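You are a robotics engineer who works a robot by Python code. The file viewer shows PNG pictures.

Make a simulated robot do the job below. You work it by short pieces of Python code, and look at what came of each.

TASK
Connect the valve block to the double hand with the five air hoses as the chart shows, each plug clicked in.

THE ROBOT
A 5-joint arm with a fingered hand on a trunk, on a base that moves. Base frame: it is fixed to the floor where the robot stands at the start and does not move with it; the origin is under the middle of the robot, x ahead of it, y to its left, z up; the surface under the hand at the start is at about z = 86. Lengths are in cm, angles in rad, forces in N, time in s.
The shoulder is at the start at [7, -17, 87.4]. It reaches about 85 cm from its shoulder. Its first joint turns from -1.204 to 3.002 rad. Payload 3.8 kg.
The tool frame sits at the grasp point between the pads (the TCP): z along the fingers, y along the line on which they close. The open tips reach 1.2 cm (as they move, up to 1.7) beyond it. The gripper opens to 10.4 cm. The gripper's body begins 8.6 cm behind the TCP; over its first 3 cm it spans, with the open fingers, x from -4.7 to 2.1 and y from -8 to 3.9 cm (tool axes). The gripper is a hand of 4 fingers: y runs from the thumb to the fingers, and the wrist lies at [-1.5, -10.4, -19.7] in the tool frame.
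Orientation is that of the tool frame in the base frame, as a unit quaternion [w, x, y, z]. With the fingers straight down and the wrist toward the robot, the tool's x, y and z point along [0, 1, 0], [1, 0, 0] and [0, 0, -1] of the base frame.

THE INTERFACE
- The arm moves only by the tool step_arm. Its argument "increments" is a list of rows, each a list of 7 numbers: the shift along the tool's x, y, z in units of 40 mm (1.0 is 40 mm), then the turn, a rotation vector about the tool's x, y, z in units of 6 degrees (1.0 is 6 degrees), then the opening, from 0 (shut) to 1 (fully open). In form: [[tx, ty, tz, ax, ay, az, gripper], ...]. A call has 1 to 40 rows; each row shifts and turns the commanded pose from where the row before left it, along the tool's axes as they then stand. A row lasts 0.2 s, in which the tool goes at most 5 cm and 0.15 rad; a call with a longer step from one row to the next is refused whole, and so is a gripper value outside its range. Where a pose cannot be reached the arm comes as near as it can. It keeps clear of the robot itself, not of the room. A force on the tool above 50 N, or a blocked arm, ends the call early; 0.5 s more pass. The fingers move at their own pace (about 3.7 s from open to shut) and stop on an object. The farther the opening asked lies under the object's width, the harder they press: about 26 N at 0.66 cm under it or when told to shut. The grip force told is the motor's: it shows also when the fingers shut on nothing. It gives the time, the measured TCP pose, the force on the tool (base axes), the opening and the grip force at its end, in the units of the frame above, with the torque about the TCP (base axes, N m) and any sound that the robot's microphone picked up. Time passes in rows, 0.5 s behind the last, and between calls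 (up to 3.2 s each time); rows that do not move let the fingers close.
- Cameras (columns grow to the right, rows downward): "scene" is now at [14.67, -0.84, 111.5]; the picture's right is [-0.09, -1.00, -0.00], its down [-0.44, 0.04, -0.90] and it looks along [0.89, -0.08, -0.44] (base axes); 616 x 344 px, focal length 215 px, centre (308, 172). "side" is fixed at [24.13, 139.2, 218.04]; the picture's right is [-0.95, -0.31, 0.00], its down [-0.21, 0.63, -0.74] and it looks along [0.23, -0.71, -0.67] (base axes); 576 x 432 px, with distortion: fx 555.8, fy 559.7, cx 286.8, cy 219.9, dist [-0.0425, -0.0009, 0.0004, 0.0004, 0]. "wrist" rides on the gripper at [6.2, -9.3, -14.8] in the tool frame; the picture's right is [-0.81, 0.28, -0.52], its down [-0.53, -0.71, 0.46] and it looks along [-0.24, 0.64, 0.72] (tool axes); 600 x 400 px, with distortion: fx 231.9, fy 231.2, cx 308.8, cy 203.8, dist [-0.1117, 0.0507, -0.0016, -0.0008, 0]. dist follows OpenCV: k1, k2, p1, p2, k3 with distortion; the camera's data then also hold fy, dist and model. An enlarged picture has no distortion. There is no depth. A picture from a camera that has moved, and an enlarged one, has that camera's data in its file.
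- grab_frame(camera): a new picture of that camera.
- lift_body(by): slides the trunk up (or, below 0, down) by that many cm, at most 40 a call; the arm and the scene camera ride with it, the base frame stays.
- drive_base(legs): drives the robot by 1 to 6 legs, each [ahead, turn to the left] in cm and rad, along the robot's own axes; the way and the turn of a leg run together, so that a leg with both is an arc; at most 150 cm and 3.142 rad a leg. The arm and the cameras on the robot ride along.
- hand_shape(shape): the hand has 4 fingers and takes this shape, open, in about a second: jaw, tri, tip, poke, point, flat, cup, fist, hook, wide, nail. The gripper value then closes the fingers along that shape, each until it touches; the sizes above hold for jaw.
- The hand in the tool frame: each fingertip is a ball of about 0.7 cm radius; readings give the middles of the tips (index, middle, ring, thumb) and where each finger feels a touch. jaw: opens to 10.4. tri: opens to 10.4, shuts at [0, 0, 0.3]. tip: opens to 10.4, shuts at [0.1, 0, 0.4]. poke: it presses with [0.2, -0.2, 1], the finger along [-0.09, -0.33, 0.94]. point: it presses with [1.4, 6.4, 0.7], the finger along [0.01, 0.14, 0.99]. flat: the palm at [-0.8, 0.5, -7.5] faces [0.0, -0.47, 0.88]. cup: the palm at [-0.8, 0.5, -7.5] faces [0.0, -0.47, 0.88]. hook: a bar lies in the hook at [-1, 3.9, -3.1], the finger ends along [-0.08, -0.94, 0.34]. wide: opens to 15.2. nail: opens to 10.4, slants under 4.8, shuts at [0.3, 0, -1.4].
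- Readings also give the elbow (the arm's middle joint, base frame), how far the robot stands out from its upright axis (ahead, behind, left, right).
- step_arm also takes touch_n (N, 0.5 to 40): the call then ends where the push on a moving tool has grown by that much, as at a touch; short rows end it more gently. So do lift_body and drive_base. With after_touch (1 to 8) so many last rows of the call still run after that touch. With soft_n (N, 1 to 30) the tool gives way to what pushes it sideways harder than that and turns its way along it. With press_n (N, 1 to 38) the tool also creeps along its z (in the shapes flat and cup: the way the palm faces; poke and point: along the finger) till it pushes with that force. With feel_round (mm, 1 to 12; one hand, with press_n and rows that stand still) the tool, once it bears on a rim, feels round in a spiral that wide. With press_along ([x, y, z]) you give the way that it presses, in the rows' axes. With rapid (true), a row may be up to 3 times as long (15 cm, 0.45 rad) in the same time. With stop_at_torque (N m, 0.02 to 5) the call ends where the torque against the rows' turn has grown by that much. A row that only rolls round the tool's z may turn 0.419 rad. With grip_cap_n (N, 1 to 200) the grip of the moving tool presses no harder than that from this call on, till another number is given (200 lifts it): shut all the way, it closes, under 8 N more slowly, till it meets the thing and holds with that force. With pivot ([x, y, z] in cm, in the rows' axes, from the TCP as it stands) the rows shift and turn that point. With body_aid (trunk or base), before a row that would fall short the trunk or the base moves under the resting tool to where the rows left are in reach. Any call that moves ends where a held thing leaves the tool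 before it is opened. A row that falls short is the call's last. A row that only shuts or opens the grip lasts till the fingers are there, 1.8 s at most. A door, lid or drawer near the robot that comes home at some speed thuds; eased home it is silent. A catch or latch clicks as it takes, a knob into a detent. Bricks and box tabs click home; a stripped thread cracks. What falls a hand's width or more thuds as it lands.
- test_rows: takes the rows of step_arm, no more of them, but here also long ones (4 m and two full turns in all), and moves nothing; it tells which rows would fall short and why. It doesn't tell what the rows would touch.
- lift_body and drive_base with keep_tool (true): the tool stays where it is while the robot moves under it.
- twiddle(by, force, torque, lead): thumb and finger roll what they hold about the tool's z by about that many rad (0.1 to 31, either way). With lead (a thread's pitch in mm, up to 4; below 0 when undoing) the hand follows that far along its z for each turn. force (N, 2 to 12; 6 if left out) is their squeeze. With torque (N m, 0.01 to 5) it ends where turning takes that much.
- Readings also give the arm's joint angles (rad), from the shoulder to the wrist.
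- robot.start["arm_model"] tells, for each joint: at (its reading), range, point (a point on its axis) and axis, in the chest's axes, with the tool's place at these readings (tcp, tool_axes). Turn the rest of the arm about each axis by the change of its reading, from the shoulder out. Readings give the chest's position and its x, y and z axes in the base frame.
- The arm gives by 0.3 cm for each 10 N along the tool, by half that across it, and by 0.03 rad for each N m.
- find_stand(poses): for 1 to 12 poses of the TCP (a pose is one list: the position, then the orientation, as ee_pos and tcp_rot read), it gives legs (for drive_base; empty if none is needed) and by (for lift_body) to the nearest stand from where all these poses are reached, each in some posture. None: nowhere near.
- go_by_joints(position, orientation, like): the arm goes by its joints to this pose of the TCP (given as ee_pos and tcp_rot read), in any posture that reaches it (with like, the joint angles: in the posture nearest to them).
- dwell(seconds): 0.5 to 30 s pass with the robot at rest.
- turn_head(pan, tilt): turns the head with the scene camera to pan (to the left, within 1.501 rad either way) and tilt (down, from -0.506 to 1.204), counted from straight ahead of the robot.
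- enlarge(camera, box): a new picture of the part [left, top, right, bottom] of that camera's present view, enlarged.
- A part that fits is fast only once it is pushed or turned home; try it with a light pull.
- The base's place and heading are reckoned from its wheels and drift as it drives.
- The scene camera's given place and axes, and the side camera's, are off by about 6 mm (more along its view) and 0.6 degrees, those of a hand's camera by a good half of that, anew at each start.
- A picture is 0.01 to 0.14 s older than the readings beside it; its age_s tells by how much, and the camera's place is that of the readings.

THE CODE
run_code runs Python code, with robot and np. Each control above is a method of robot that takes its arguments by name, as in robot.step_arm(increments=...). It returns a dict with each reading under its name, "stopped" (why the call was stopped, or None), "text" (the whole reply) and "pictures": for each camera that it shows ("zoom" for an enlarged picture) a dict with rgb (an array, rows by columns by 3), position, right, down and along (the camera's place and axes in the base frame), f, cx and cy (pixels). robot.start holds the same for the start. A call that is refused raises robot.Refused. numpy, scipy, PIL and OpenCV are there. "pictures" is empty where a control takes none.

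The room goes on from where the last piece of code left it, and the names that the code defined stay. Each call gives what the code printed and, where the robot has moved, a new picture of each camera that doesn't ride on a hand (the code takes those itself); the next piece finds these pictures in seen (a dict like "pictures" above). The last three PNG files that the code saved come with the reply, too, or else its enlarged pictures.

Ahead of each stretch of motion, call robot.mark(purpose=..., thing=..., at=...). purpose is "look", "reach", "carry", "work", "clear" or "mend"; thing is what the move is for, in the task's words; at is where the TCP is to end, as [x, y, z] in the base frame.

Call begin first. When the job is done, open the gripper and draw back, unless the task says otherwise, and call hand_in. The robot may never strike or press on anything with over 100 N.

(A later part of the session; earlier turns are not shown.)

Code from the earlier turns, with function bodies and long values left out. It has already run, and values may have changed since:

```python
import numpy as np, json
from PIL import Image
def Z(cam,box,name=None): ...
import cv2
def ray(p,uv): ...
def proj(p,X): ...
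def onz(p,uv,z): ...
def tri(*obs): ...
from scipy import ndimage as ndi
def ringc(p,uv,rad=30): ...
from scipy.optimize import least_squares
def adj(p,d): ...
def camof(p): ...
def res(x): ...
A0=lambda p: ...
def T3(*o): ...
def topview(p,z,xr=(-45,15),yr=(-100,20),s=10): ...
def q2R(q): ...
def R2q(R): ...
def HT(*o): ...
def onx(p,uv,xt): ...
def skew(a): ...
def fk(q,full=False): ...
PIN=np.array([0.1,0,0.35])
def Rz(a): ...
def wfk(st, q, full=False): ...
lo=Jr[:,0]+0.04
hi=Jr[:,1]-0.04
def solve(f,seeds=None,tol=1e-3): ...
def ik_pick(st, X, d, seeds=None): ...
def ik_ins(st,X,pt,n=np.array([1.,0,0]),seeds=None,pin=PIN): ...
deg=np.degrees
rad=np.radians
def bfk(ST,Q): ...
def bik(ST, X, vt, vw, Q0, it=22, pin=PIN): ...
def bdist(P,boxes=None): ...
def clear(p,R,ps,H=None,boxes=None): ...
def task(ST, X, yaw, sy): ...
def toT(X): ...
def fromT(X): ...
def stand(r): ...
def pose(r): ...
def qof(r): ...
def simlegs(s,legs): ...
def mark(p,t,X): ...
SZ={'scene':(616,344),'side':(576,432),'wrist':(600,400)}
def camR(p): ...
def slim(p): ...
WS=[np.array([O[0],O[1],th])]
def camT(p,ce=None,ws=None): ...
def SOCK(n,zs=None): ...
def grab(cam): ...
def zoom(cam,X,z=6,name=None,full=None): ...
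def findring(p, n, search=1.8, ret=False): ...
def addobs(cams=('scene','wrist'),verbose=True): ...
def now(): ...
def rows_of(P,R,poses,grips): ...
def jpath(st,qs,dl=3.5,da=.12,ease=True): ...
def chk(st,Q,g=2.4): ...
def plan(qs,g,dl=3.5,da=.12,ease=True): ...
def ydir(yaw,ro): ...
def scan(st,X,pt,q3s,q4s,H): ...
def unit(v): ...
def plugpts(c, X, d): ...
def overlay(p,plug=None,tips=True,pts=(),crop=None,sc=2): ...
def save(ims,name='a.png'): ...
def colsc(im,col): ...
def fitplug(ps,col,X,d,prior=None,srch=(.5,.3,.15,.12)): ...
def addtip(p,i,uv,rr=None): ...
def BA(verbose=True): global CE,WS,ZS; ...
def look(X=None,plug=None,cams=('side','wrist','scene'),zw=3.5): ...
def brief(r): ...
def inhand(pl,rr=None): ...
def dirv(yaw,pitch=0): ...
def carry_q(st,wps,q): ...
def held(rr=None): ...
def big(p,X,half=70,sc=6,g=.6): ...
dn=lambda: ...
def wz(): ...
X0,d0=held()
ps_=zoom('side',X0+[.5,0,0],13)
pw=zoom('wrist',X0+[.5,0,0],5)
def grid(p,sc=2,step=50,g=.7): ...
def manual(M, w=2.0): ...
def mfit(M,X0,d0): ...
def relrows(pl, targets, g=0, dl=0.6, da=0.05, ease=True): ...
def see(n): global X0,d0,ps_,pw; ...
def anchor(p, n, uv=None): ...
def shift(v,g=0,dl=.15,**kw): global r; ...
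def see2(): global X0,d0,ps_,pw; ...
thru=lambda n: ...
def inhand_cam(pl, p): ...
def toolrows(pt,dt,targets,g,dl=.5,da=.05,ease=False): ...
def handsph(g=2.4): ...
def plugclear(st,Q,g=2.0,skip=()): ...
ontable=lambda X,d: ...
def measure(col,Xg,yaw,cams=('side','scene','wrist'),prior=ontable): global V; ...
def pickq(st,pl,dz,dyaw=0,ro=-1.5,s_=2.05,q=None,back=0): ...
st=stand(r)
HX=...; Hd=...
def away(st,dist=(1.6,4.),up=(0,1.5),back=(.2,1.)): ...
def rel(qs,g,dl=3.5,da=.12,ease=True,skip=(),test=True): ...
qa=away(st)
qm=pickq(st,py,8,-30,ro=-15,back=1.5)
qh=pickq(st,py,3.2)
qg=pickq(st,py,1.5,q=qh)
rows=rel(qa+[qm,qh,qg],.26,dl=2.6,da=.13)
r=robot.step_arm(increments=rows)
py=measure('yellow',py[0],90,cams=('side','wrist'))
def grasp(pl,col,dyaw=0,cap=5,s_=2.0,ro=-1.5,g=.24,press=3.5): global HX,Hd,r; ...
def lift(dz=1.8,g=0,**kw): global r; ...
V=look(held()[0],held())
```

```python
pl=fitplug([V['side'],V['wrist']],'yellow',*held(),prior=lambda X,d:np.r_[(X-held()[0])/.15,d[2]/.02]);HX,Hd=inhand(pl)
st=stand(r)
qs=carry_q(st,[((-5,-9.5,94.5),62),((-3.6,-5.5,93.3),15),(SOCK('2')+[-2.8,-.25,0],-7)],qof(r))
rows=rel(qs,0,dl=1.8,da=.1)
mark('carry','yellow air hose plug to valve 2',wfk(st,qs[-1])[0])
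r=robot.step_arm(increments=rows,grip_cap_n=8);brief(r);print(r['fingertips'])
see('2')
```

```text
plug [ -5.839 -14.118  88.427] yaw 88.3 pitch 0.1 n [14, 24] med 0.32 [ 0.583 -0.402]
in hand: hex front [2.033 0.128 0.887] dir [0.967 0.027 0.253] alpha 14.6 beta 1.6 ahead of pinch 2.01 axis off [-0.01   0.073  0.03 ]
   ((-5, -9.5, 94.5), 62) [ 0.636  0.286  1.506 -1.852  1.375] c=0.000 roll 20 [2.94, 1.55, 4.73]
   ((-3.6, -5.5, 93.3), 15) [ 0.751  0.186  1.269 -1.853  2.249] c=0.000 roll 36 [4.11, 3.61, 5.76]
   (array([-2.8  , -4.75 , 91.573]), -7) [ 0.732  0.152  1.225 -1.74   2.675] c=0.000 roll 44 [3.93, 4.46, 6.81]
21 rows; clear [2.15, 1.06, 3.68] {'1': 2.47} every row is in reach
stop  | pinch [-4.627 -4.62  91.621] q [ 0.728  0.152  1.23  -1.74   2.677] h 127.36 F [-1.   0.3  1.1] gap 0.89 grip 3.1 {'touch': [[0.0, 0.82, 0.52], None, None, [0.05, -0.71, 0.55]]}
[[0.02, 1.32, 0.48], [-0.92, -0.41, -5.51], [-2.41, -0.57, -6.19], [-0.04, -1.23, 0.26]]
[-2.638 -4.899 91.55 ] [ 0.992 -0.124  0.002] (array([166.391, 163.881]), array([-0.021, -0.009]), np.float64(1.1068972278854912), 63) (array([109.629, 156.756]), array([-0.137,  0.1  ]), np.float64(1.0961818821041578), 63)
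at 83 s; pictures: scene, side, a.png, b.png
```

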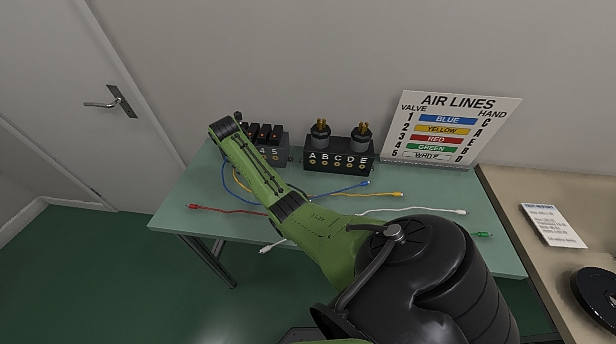

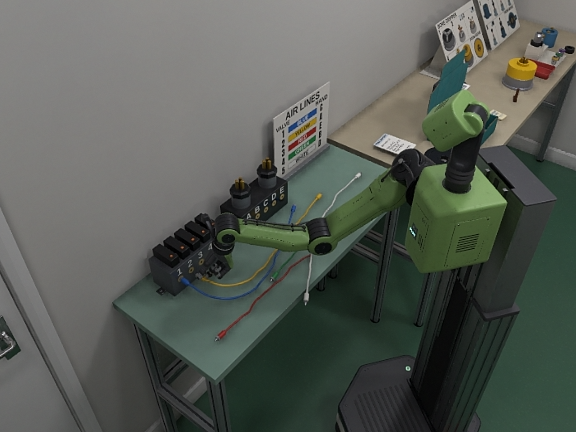

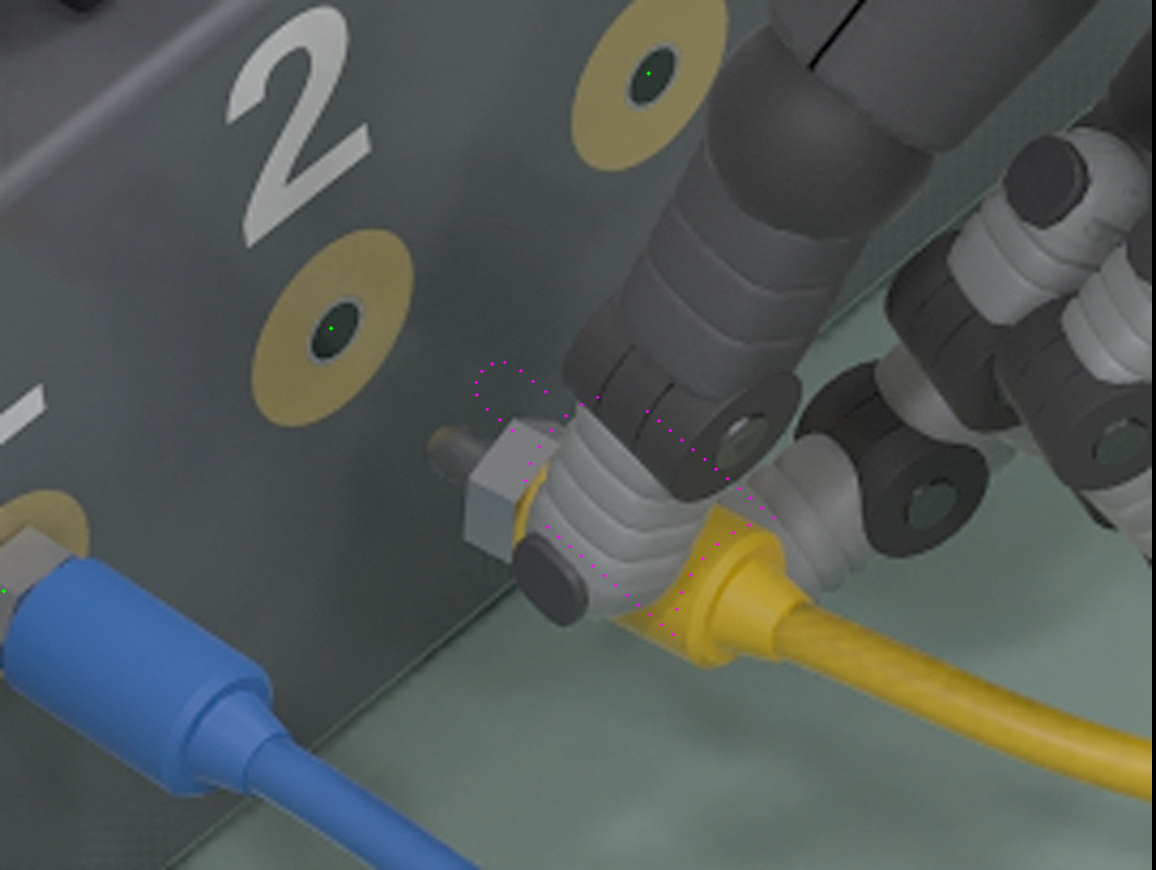

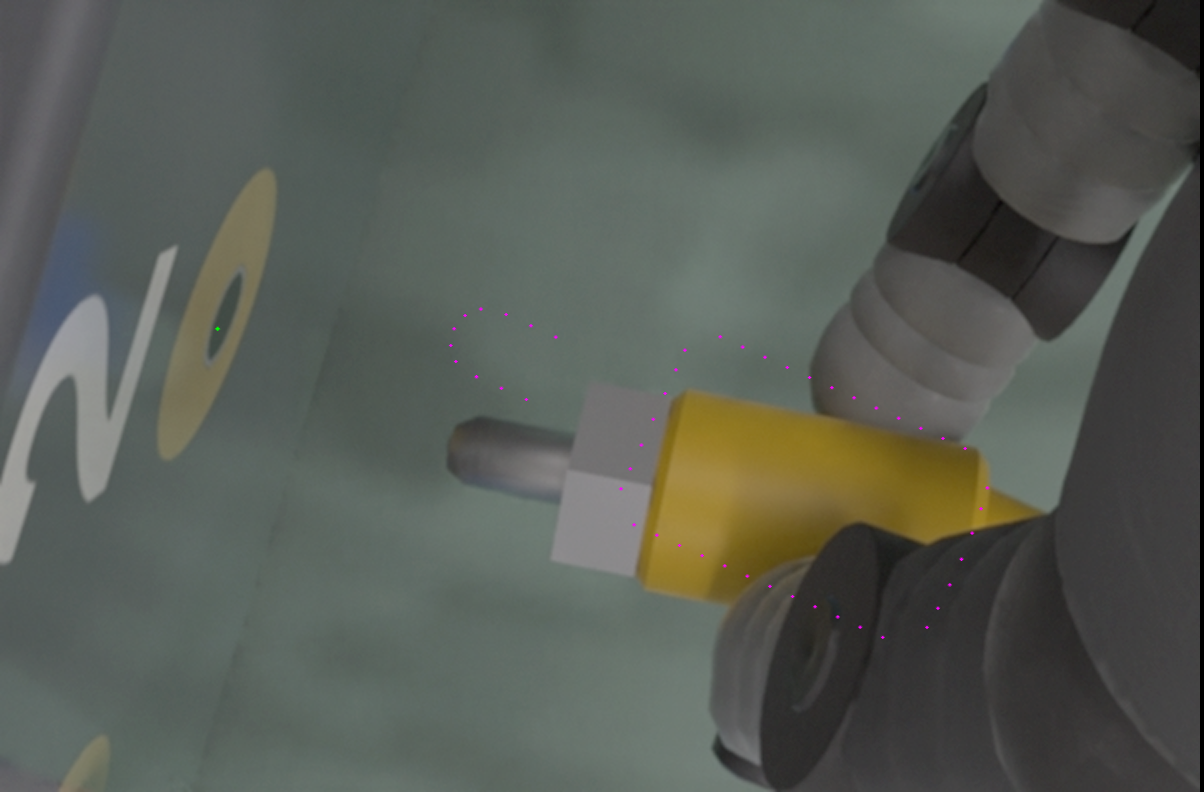

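```python
def fit2(n,col,tip_s,rel_s,tip_w,uvw=None,extra=()):
    global HX,Hd,pl
    if not ps_.get('anch'):anchor(ps_,n);anchor(pw,n,uvw);ps_['anch']=1
    M=[m for m in [(ps_,.75,tip_s),(ps_,-3.5,rel_s),(pw,.75,tip_w)] if m[2] is not None]+list(extra)
    pl=mfit(M,X0,d0)
    pl=fitplug([pw],col,*pl,prior=manual(M),srch=(.3,.15,.12));HX,Hd=inhand(pl);print(manual(M,1)(*pl),'tip',pl[0]+pl[1]-SOCK(n))
    save([overlay(p,pl,crop=pl[0]-pl[1]*.9,pts=[pl[0]-3.5*pl[1]]) for p in(ps_,pw)],'c.png');return pl
pl=fit2('2','yellow',(455,453),(793,632),(482,454))
hi[4]=2.99;lo[4]=-2.99
rows,end=relrows(pl,[(SOCK('2')+[-1.6,-.08,0],dirv(-1.5))])
mark('carry','yellow air hose plug to valve 2',end)
r=robot.step_arm(increments=rows);brief(r)
see('2')
```

```text
anchor side [ 0.008  0.014 -0.002]
anchor wrist [-0.025  0.106  0.022]
plug [-2.83  -4.153 91.467] yaw 5.6 pitch 1.4 n [23] med 0.13 [-0.896]
in hand: hex front [ 1.629 -0.332  1.362] dir [ 0.913 -0.146  0.381] alpha 22.7 beta -8.4 ahead of pinch 1.83 axis off [-0.142 -0.064  0.314]
[-1.64   0.051 -2.487 -0.055 -2.749 -2.132] tip [-1.835  0.445 -0.081]
to [ 0.771  0.158  1.158 -1.734  2.793] 5 rows [2.75, 3.18, 6.39]
stop stopped in row 5: the held thing left the tool; the commanded pose is now the measured one | pinch [-3.606 -4.69  91.747] q [ 0.771  0.157  1.157 -1.733  2.793] h 127.36 F [-0.8 -0.2 -0.6] gap 0.37 grip 0.0 {}
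[-1.769 -4.445 91.55 ] [ 1.    -0.025 -0.001] (array([213.096, 163.955]), array([-0.018, -0.009]), np.float64(1.106099475334172), 63) None
at 85 s; pictures: scene, side, c.png, a.png, b.png
```

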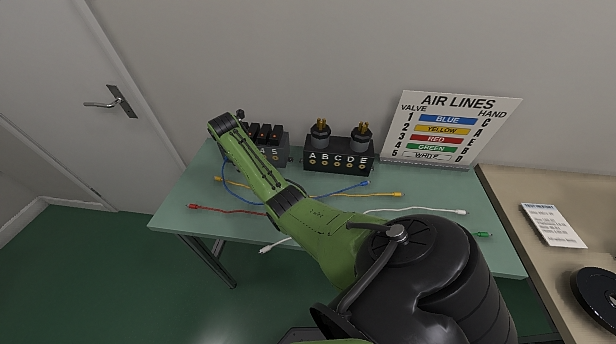

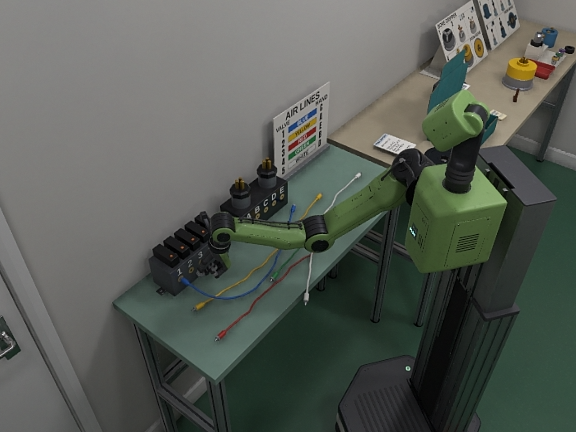

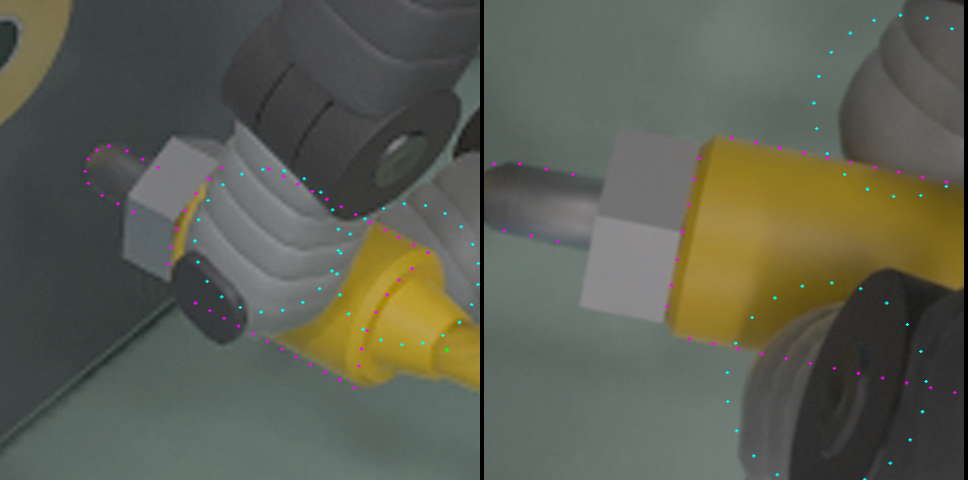

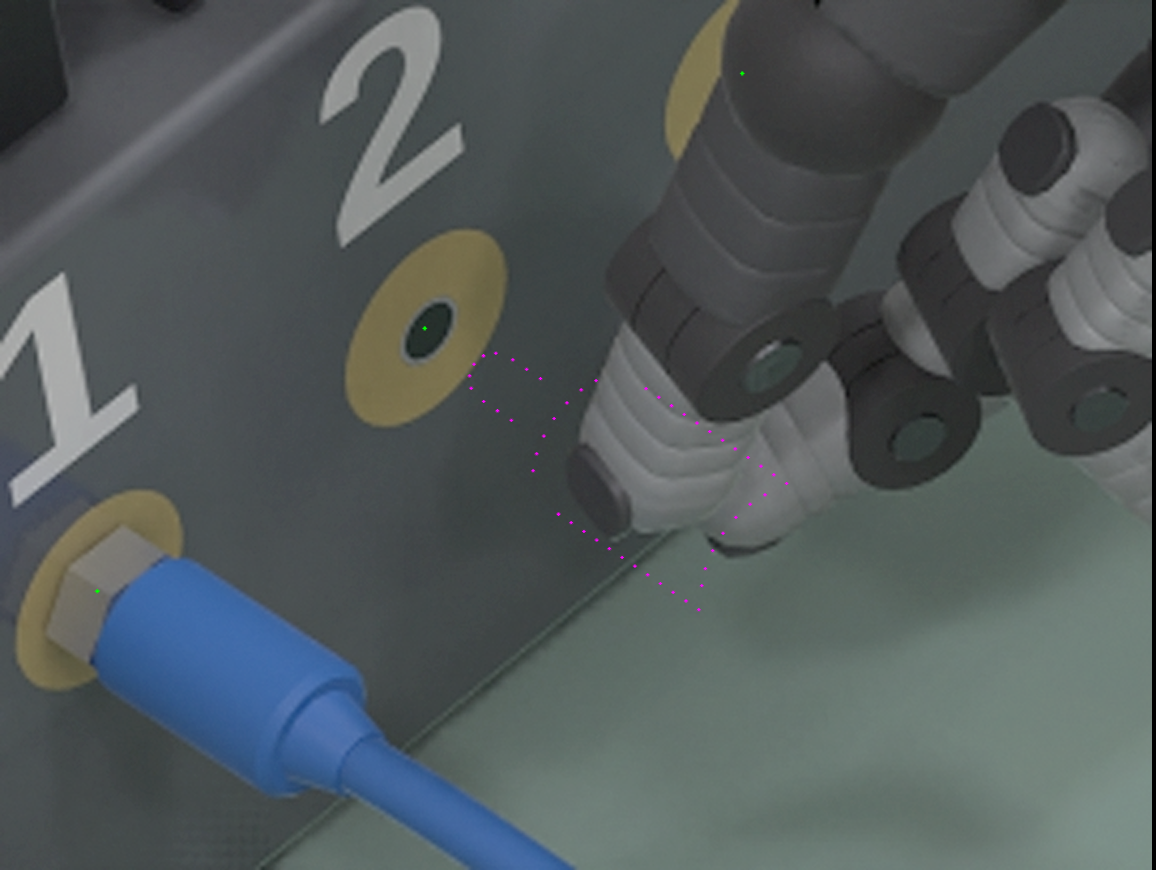

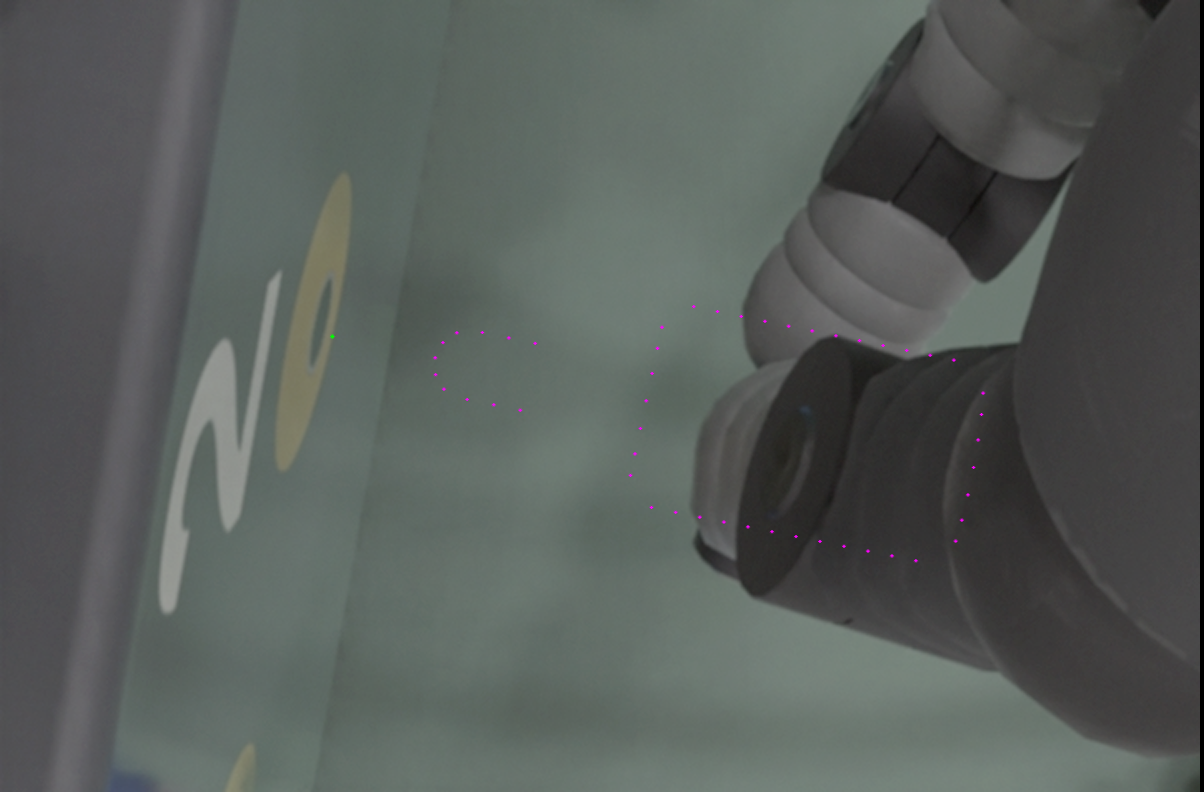

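```python
def tops(name='a.png',xr=(-38,6),yr=(-95,16),s=10,cams=('side','scene')):
    out=[]
    xs=np.arange(xr[1],xr[0],-1/s);ys=np.arange(yr[1],yr[0],-1/s);Xg,Yg=np.meshgrid(xs,ys,indexing='ij');P=np.c_[Xg.ravel(),Yg.ravel(),np.full(Xg.size,86.6)]
    for cam in cams:
        f=grab(cam);uv=proj(camT(f),P[::97]);w,h=SZ[cam]
        l,t=np.clip(uv.min(0),0,[w-20,h-20]);rr,b_=np.clip(uv.max(0),[l+20,t+20],[w,h])
        p=Z(cam,[l,t,rr,b_]);p['cam']=cam;p['k']=len(WS)-1
        uv=proj(camT(p),P).reshape(*Xg.shape,2).astype(np.float32)-.5
        im=cv2.remap(p['rgb'],uv[...,0],uv[...,1],cv2.INTER_CUBIC);ov=im.copy()
        for y in range(-100,21,10):
            c_=int((yr[1]-y)*s);cv2.line(ov,(c_,0),(c_,2000),(255,255,255),1);cv2.putText(im,str(y),(c_+2,12),0,.4,(255,255,0));cv2.putText(ov,str(y),(c_+2,12),0,.4,(255,255,0))
        for x_ in range(-40,11,10):
            r_=int((xr[1]-x_)*s);cv2.line(ov,(0,r_),(3000,r_),(255,255,255),1);cv2.putText(im,str(x_),(2,r_-2),0,.4,(255,255,0));cv2.putText(ov,str(x_),(2,r_-2),0,.4,(255,255,0))
        out.append(cv2.addWeighted(im,.7,ov,.3,0))
    Image.fromarray(np.vstack(out)).save(name)
tops()
save([grid(zoom('side',[-12,-10,87],4.5))],'b.png');save([grid(grab('wrist'))],'c.png')
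```

```text
at 85 s; pictures: a.png, b.png, c.png
```

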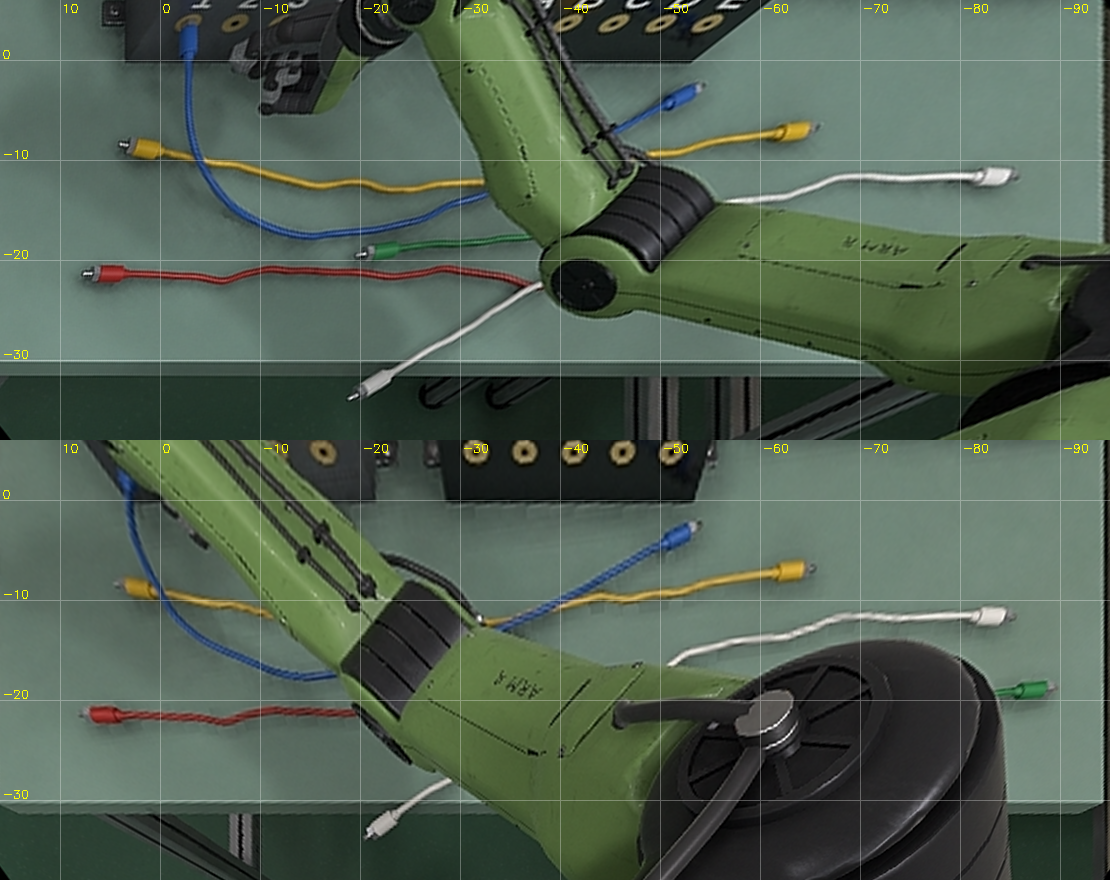

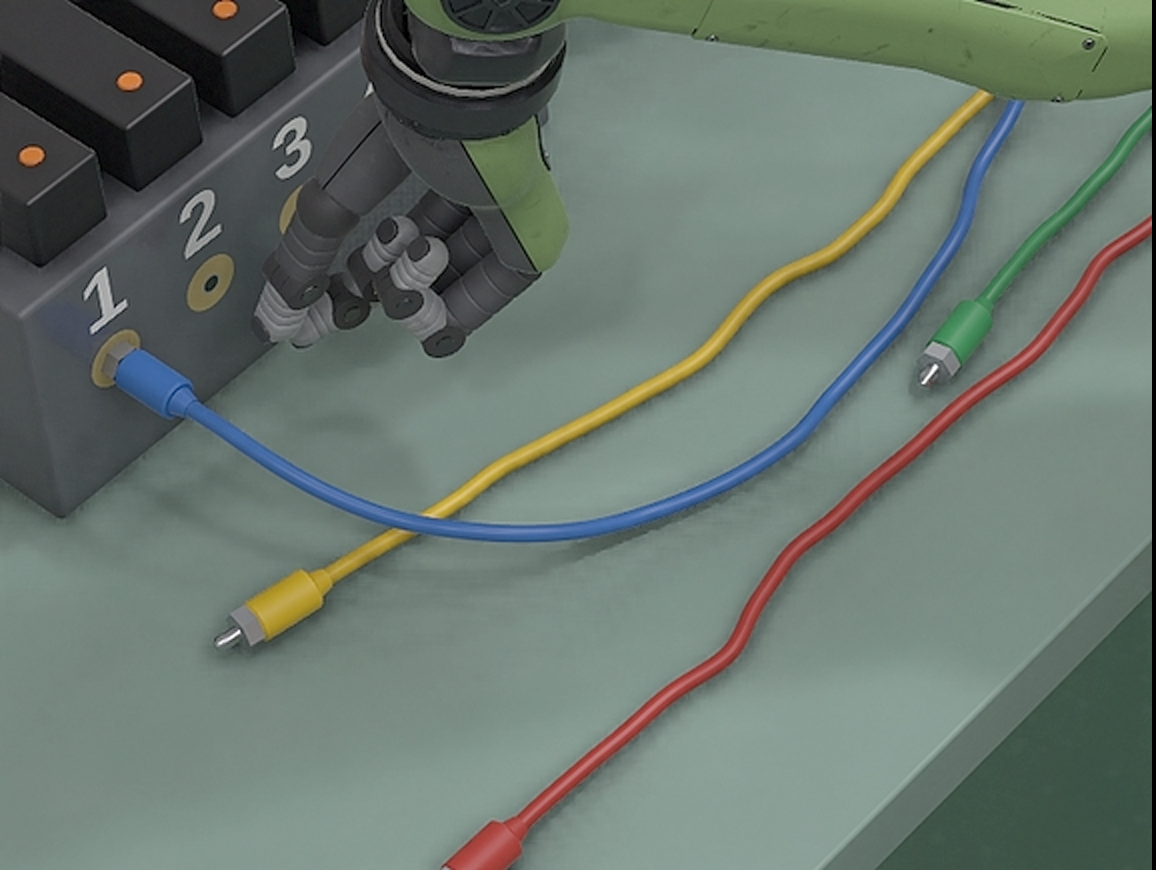

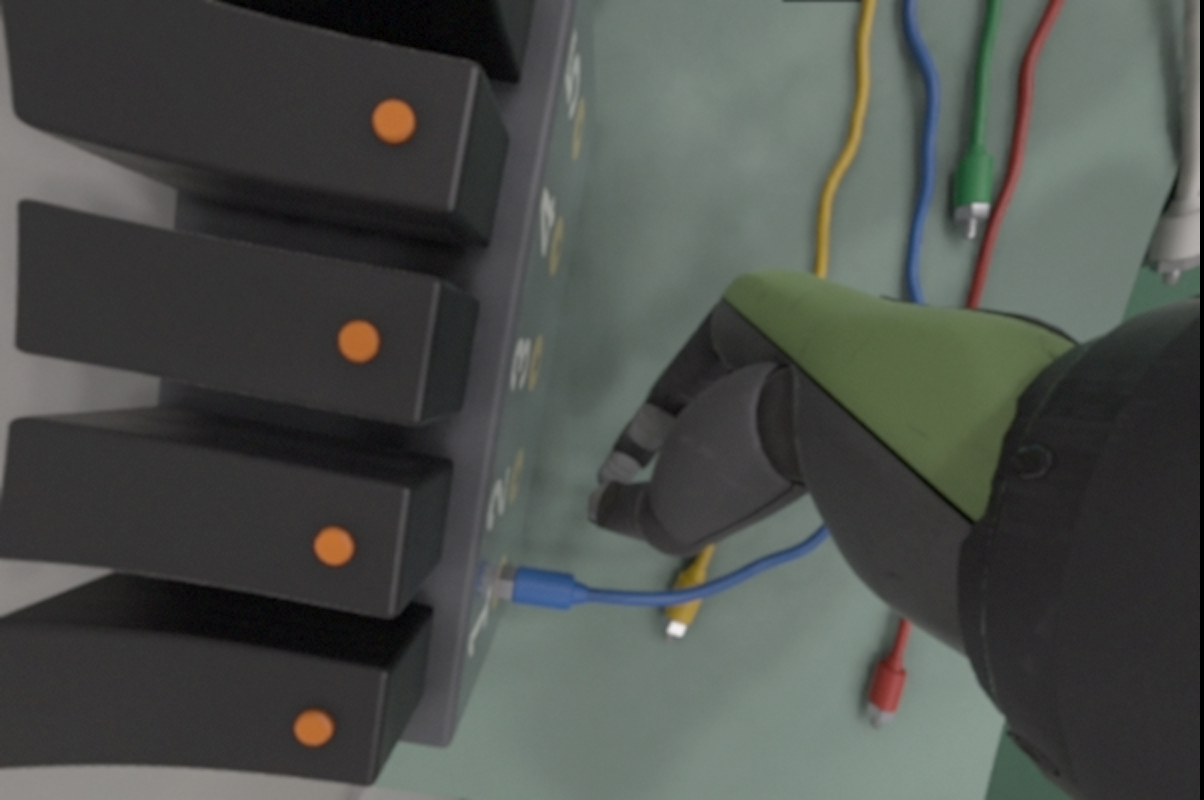

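```python
def trace(col,ys,cam='side',xr=(-25,-2),z=86.33,thr=.2):
    p=zoom(cam,[np.mean(xr),np.mean(ys),z],4);cs=colsc(p['rgb'],col);xs=np.arange(*xr,.05);out=[]
    for y in ys:
        uv=proj(camT(p),np.c_[xs,np.full_like(xs,y),np.full_like(xs,z)])-.5
        m=ndi.map_coordinates(cs,[uv[:,1],uv[:,0]],order=1)>thr
        out.append((y,round(float(np.median(xs[m])),2) if m.any() else None))
    return out
print(trace('yellow',range(-4,-30,-2)));print(trace('blue',range(-8,-30,-2)))
st=stand(r)
h0=(np.array([-11.25,-11,86.8]),dirv(82));h1=(np.array([-9.8,-22.5,86.8]),dirv(92))
qm=pickq(st,h0,6.5,-25,ro=-15,s_=0,back=-2.5);qh=pickq(st,h0,2.2,s_=0);qg=pickq(st,h0,.7,s_=0,q=qh);qe=pickq(st,h1,.2,s_=0,q=qh)
rows=rel([qm,qh,qg],.17,dl=2.4,da=.13)
print([ (lambda p,R:(p+R@PIN).round(1).tolist())(*wfk(st,q)) for q in jpath(st,[qof(r),qm,qh,qg],2.6,.13)])
```

```text
[(-4, -21.47), (-6, -10.45), (-8, -10.67), (-10, -11.27), (-12, -11.82), (-14, -12.32), (-16, -16.62), (-18, -16.55), (-20, -12.3), (-22, -12.9), (-24, -13.02), (-26, -16.87), (-28, -12.47)]
[(-8, -14.9), (-10, -16.05), (-12, -16.82), (-14, -17.3), (-16, -17.35), (-18, -17.15), (-20, -16.92), (-22, -16.75), (-24, -16.25), (-26, -15.8), (-28, -14.85)]
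  pick [ -8.75 -11.    93.3 ] [ 0.408  0.284  1.775 -1.702  1.66 ] c=2.260 alpha=29 [5.18, 4.3, 6.83] {}
  pick [-11.25 -11.    89.  ] [ 0.035  0.312  1.845 -0.894  1.534] c=0.259 alpha=52 [2.27, 1.92, 5.67] {}
  pick [-11.25 -11.    87.5 ] [ 0.026  0.305  1.801 -0.837  1.532] c=0.357 alpha=52 [0.76, 0.39, 4.12] {}
  pick [ -9.8 -22.5  87. ] [ 0.143  0.432  1.904 -1.587  0.966] c=0.000 alpha=6 [0.25, 2.72, 5.8] {}
19 rows; clear [0.79, 0.39, 4.12] {'1': 2.49} every row is in reach
[[-3.5, -4.5, 92.4], [-3.2, -4.3, 93.9], [-2.9, -4.2, 95.5], [-2.9, -4.2, 96.9], [-3.1, -4.5, 97.9], [-3.5, -5.0, 98.5], [-4.1, -5.7, 98.7], [-4.8, -6.7, 98.5], [-5.8, -8.0, 97.6], [-6.9, -9.6, 96.0], [-8.0, -11.1, 94.1], [-8.8, -12.3, 92.1], [-9.2, -12.6, 90.0], [-9.6, -12.4, 88.9], [-10.2, -12.0, 88.4], [-10.8, -11.5, 88.6], [-11.1, -11.0, 88.5], [-11.1, -11.1, 87.6]]
at 85 s; pictures: scene, side, 291_zoom.png, 293_zoom.png
```

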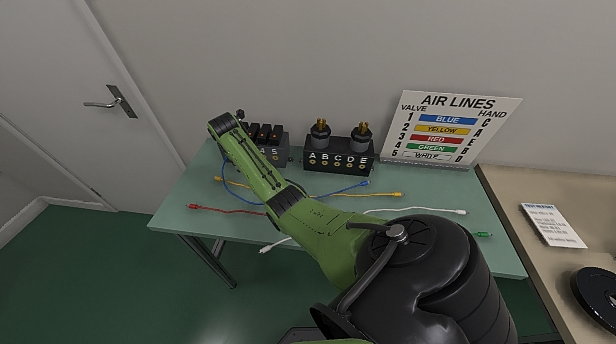

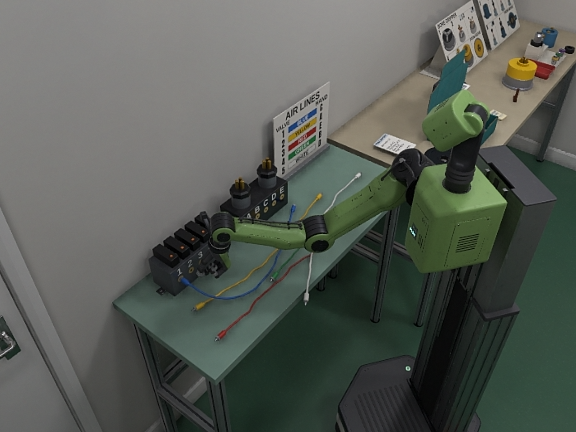

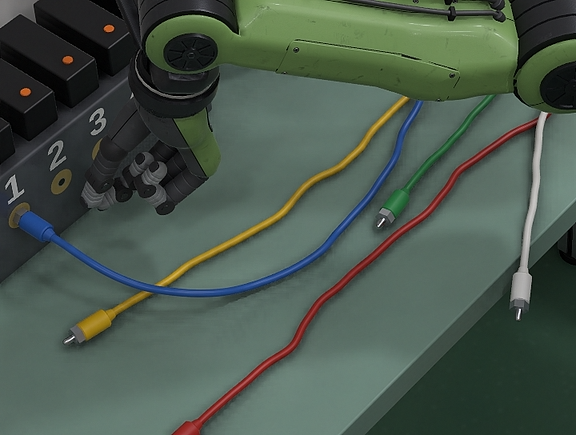

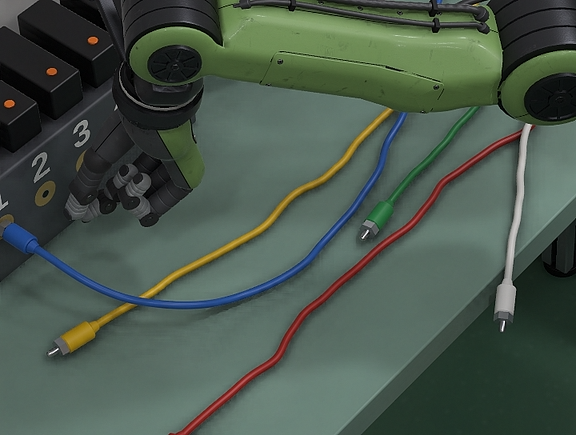

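```python
print(trace('yellow',range(-14,-22,-1),xr=(-15,-8)))
h0=(np.array([-12.25,-17.5,86.8]),dirv(93));h1=(np.array([-9,-31,86.8]),dirv(84))
qm=pickq(st,h0,7,-14,ro=-10,s_=0,back=-4.5);qh=pickq(st,h0,2.4,s_=0);qg=pickq(st,h0,.8,s_=0,q=qh);qe=pickq(st,h1,.2,s_=0,q=qh)
def cpath(st,q0,q1,lift=0,n=8,out=0):
    # straight line of the pinch (with an arch), wrist joints blended
    X0=(lambda p,R:p+R@PIN)(*wfk(st,q0));X1=(lambda p,R:p+R@PIN)(*wfk(st,q1));Q=[];q=q0
    for t in np.linspace(0,1,n+1)[1:-1]:
        X=X0+(X1-X0)*t+np.array([-out,0,lift])*np.sin(np.pi*t);ql=q0+(q1-q0)*t
        so=least_squares(lambda v:np.r_[(lambda p,R:p+R@PIN-X)(*wfk(st,v)),(v-ql)*[2,2,2,3,6]],np.clip(ql,lo+1e-3,hi-1e-3),bounds=(lo,hi));Q.append(so.x)
    return Q+[q1]
def show(st,qs):print([(lambda p,R:(p+R@PIN).round(1).tolist())(*wfk(st,q)) for q in qs])
qs=cpath(st,qof(r),qh,2)+[qg];show(st,qs)
rows=rel(qs,.18,dl=2.4,da=.13)
```

```text
[(-14, -12.0), (-15, -12.25), (-16, -12.37), (-17, -12.3), (-18, -12.1), (-19, -11.97), (-20, -11.97), (-21, -12.17)]
  pick [ -7.75 -17.5   93.8 ] [ 0.46   0.367  1.76  -1.876  1.072] c=0.000 alpha=9 [4.09, 2.91, 6.38] {}
  pick [-12.25 -17.5   89.2 ] [ 0.168  0.343  1.962 -1.552  1.009] c=0.000 alpha=15 [2.45, 4.91, 5.55] {}
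  pick [-12.25 -17.5   87.6 ] [ 0.139  0.34   1.932 -1.485  1.027] c=0.000 alpha=16 [0.85, 3.31, 5.61] {}
  pick [ -9. -31.  87.] [ 0.064  0.571  1.954 -1.761  1.04 ] c=0.000 alpha=-5 [0.25, 2.65, 6.56] {}
[[-4.7, -6.2, 92.2], [-5.8, -7.8, 92.5], [-6.8, -9.4, 92.6], [-7.9, -11.0, 92.5], [-9.0, -12.7, 92.0], [-10.1, -14.3, 91.2], [-11.2, -15.9, 90.3], [-12.3, -17.5, 89.2], [-12.3, -17.5, 87.6]]
18 rows; clear [0.86, 3.31, 5.54] {'1': 2.71} every row is in reach
at 85 s; pictures: scene, side, 297_zoom.png
```

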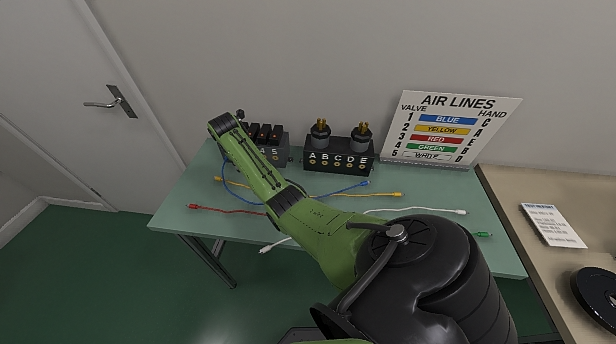

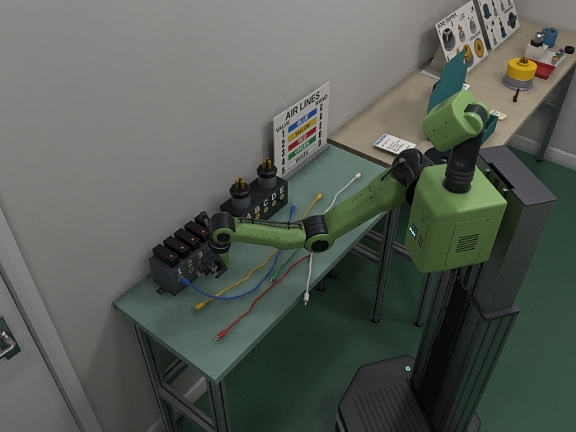

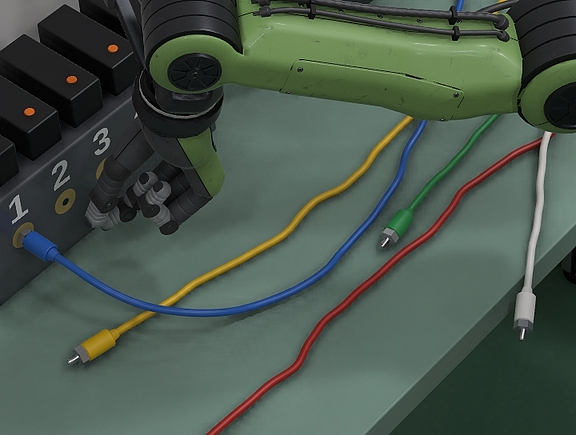

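```python
mark('mend','yellow air hose',wfk(st,qg)[0])
r=robot.step_arm(increments=rows);brief(r)
r=robot.step_arm(increments=[[0]*6+[.18]]*5,press_n=3,press_along=dn());brief(r)
r=robot.step_arm(increments=[[0]*6+[0]]*3,press_n=3,press_along=dn(),grip_cap_n=5);brief(r);print(r['fingertips'])
V=look()
```

```text
stop  | pinch [-12.196 -17.602  87.783] q [ 0.14   0.34   1.936 -1.487  1.028] h 127.36 F [-0.6 -0.1  0.3] gap 1.7 grip 0.1 {}
stop  | pinch [-12.019 -17.592  87.203] q [ 0.134  0.34   1.92  -1.466  1.03 ] h 127.36 F [-0.8 -0.5  0.4] gap 1.7 grip 0.1 {'mean force': [-0.02, 0.22, -0.23]}
stop  | pinch [-12.199 -17.593  87.143] q [ 0.131  0.34   1.92  -1.463  1.031] h 127.36 F [-2.1 -0.7  4.5] gap 0.0 grip 5.6 {'mean force': [-0.75, 0.04, 3.14]}
[[0.24, 0.3, 0.43], [-0.93, -0.36, -4.79], [-2.51, -0.73, -5.61], [0.0, -0.64, 0.46]]
at 92 s; pictures: scene, side, a.png
```

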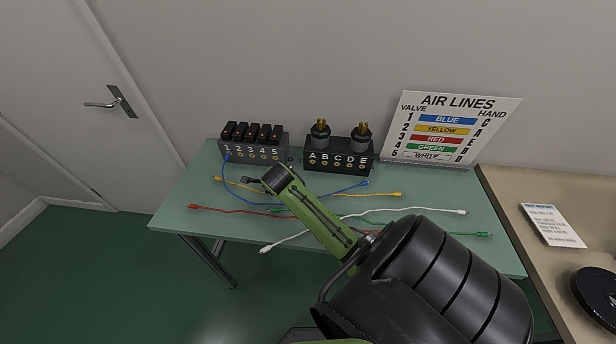

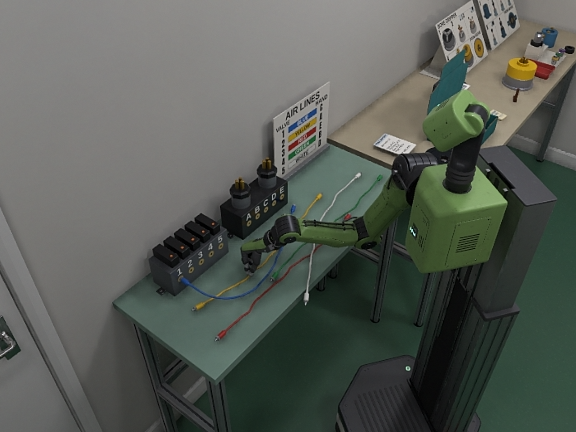

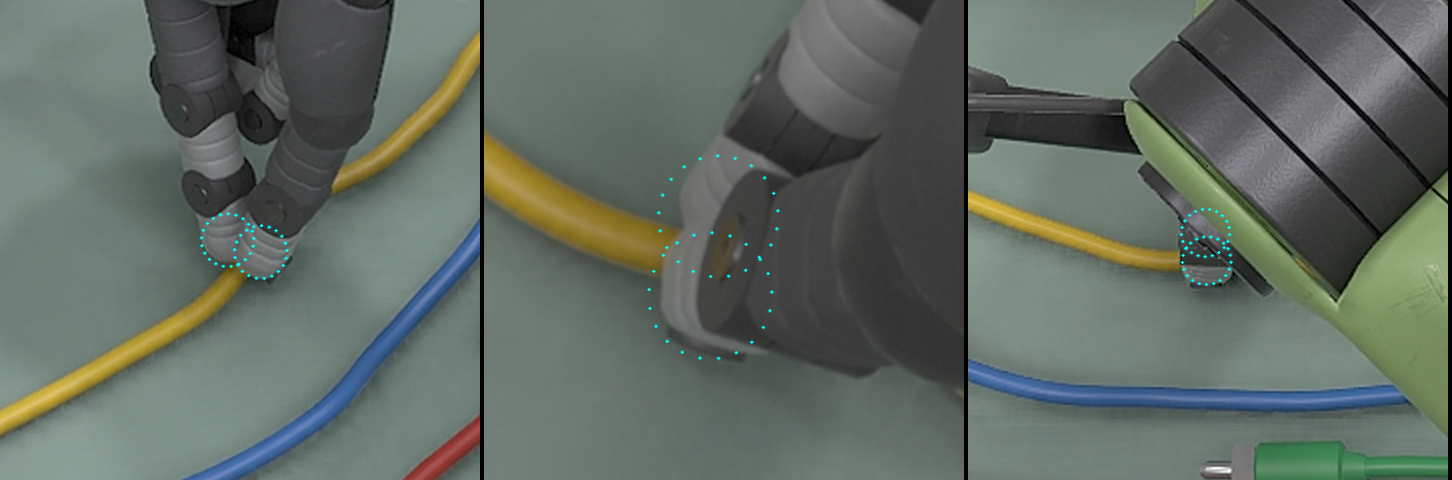

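```python
def leftmost(col,box):
    p=zoom('side',[-10,-5,86.8],4);cs=colsc(p['rgb'],col);Xg,Yg=np.meshgrid(np.arange(box[0],box[1],.1),np.arange(box[2],box[3],.1))
    uv=proj(camT(p),np.c_[Xg.ravel(),Yg.ravel(),np.full(Xg.size,86.8)])-.5;m=ndi.map_coordinates(cs,[uv[:,1],uv[:,0]],order=1)>.25
    return float(Yg.ravel()[m].max())
st=stand(r);P,R=wfk(st,qof(r));Xs=P+R@PIN;q=qof(r);qs=[]
for t in np.linspace(0,1,9)[1:]:
    q,c=ik_pick(st,Xs+t*np.array([3.2,-13.5,-.1]),ydir(rad(93-9*t),rad(-1.5)),[q]);qs.append(q)
y0=leftmost('yellow',(-14,-5,-25,8))
mark('mend','yellow air hose',wfk(st,qs[-1])[0])
r=robot.step_arm(increments=rel(qs[:2],0,dl=1.,ease=False,test=False),press_n=3,press_along=dn());brief(r)
y1=leftmost('yellow',(-14,-5,-25,8));print(y0,y1)
if y1<y0-2:
    r=robot.step_arm(increments=rel(qs[2:],0,dl=1.2,ease=False,test=False),press_n=3,press_along=dn());brief(r)
V=look();save([grid(zoom('side',[-12,-25,87],2.8))],'b.png')
```

```text
4 rows; clear [0.29, 2.76, 5.65] {} 
stop  | pinch [-11.411 -20.928  87.128] q [ 0.108  0.401  1.951 -1.536  1.044] h 127.36 F [-0.1  2.3  2.9] gap 0.0 grip 4.9 {}
2.9000000000003965 -0.09999999999964615
9 rows; clear [0.21, 2.61, 5.75] {} 
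stop  | pinch [ -8.774 -31.091  87.213] q [ 0.073  0.572  1.953 -1.777  1.031] h 127.36 F [-0.3  0.8  1.2] gap 0.0 grip 4.5 {}
at 98 s; pictures: scene, side, a.png, b.png
```

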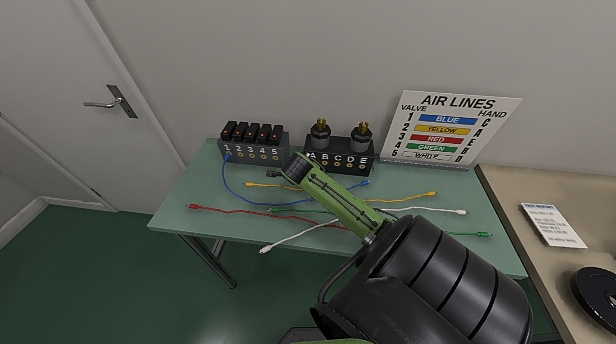

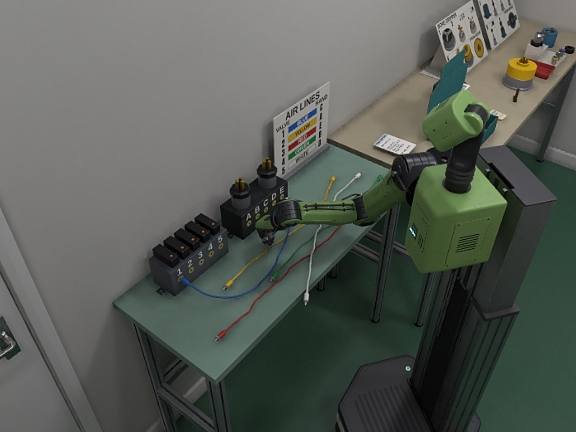

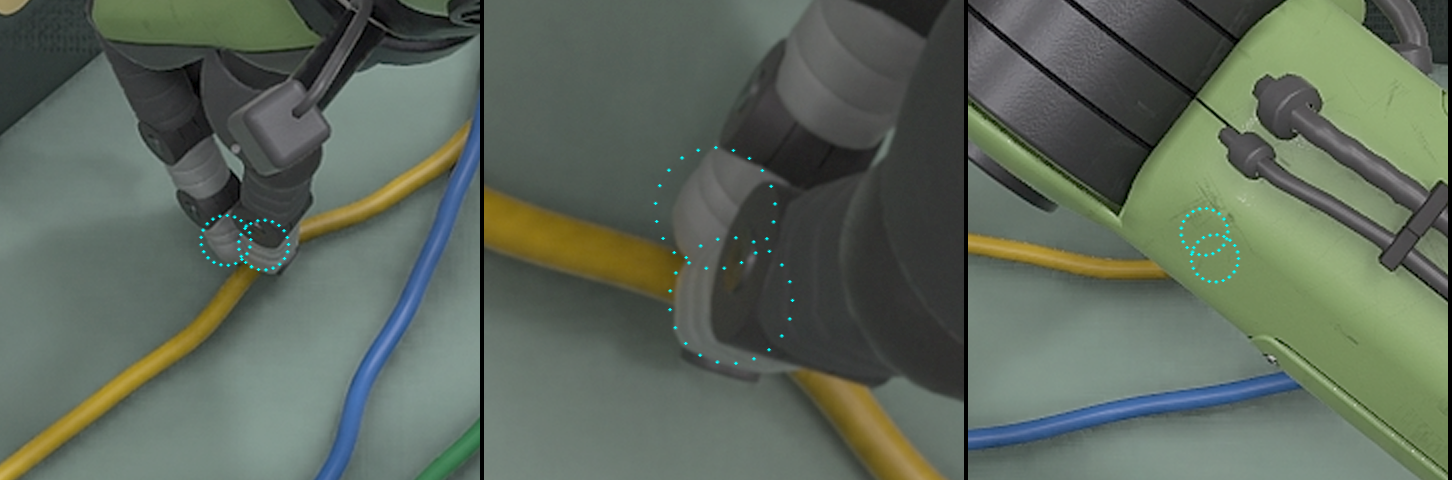

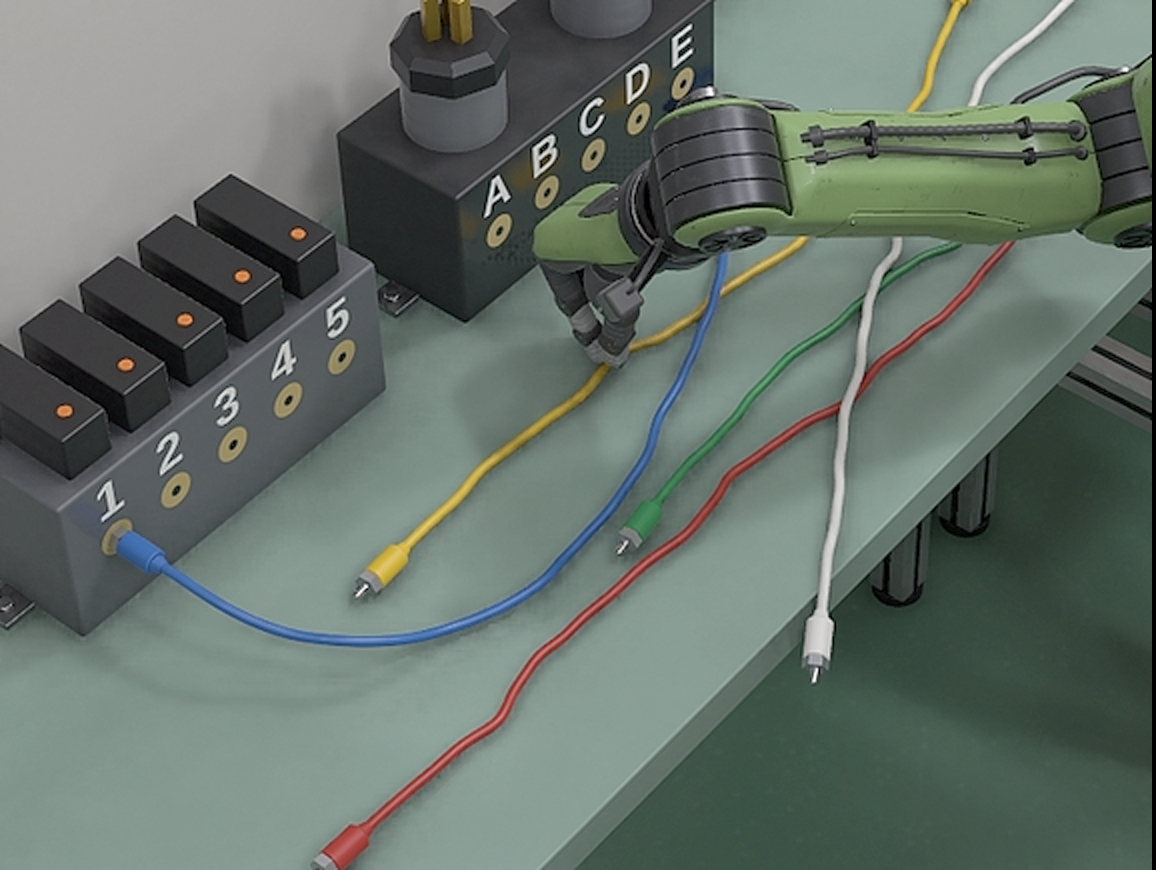

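```python
p=zoom('side',[-12,-25,87],2.8);Xg=onz(camT(p),(366/2,586/2),86.8);Xb=onz(camT(p),(403/2,552/2),86.8);print(Xg,deg(np.arctan2(*(Xg-Xb)[1::-1])))
py=measure('yellow',Xg,deg(np.arctan2(*(Xg-Xb)[1::-1])))
st=stand(r)
for dy in(0,3):
    q=pickq(st,py,.25,dy,ro=.5);P,R=wfk(st,q);HX=R.T@(py[0]+[0,0,.2]-P);Hd=R.T@py[1]
    qq=carry_q(st,[(SOCK('2')+[-9,-2,0],25),(SOCK('2')+[-3,0,0],0),(SOCK('2')+[-.4,0,0],-9)],np.array([.7,.15,1.2,-1.7,2.5]));print(plugclear(st,qq))
```

```text
[-10.04   -8.747  86.8  ] 91.59218423460548
plug [-10.067  -8.63   86.781] yaw 94.4 pitch 0.1 n [31, 31] med 0.21 [-0.242 -0.185]
  pick [ -9.909 -10.674  87.028] [ 0.238  0.262  1.729 -1.237  1.032] c=0.000 alpha=25 [0.26, 2.54, 5.75] {}
   (array([-9.   , -6.5  , 91.573]), 25) [ 0.491  0.151  1.637 -1.809  2.29 ] c=0.000 roll 41 [3.97, 4.88, 7.78]
   (array([-3.   , -4.5  , 91.573]), 0) [ 0.598  0.153  1.403 -1.615  2.751] c=0.000 roll 52 [3.75, 4.05, 7.78]
   (array([-0.4  , -4.5  , 91.573]), -9) [ 0.62   0.167  1.329 -1.507  2.92 ] c=0.000 roll 58 [1.67, 2.68, 6.38]
{'1': 2.08}
  pick [ -9.909 -10.674  87.028] [ 0.268  0.255  1.713 -1.283  0.942] c=0.000 alpha=21 [0.27, 2.73, 5.81] {}
   (array([-9.   , -6.5  , 91.573]), 25) [ 0.513  0.156  1.611 -1.829  2.191] c=0.000 roll 38 [4.02, 5.13, 8.07]
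   (array([-3.   , -4.5  , 91.573]), 0) [ 0.625  0.158  1.371 -1.647  2.645] c=0.000 roll 49 [3.81, 4.34, 7.15]
   (array([-0.4  , -4.5  , 91.573]), -9) [ 0.653  0.171  1.293 -1.55   2.81 ] c=0.000 roll 54 [1.73, 2.58, 5.72]
{'1': 1.95}
at 101 s; pictures: a.png
```

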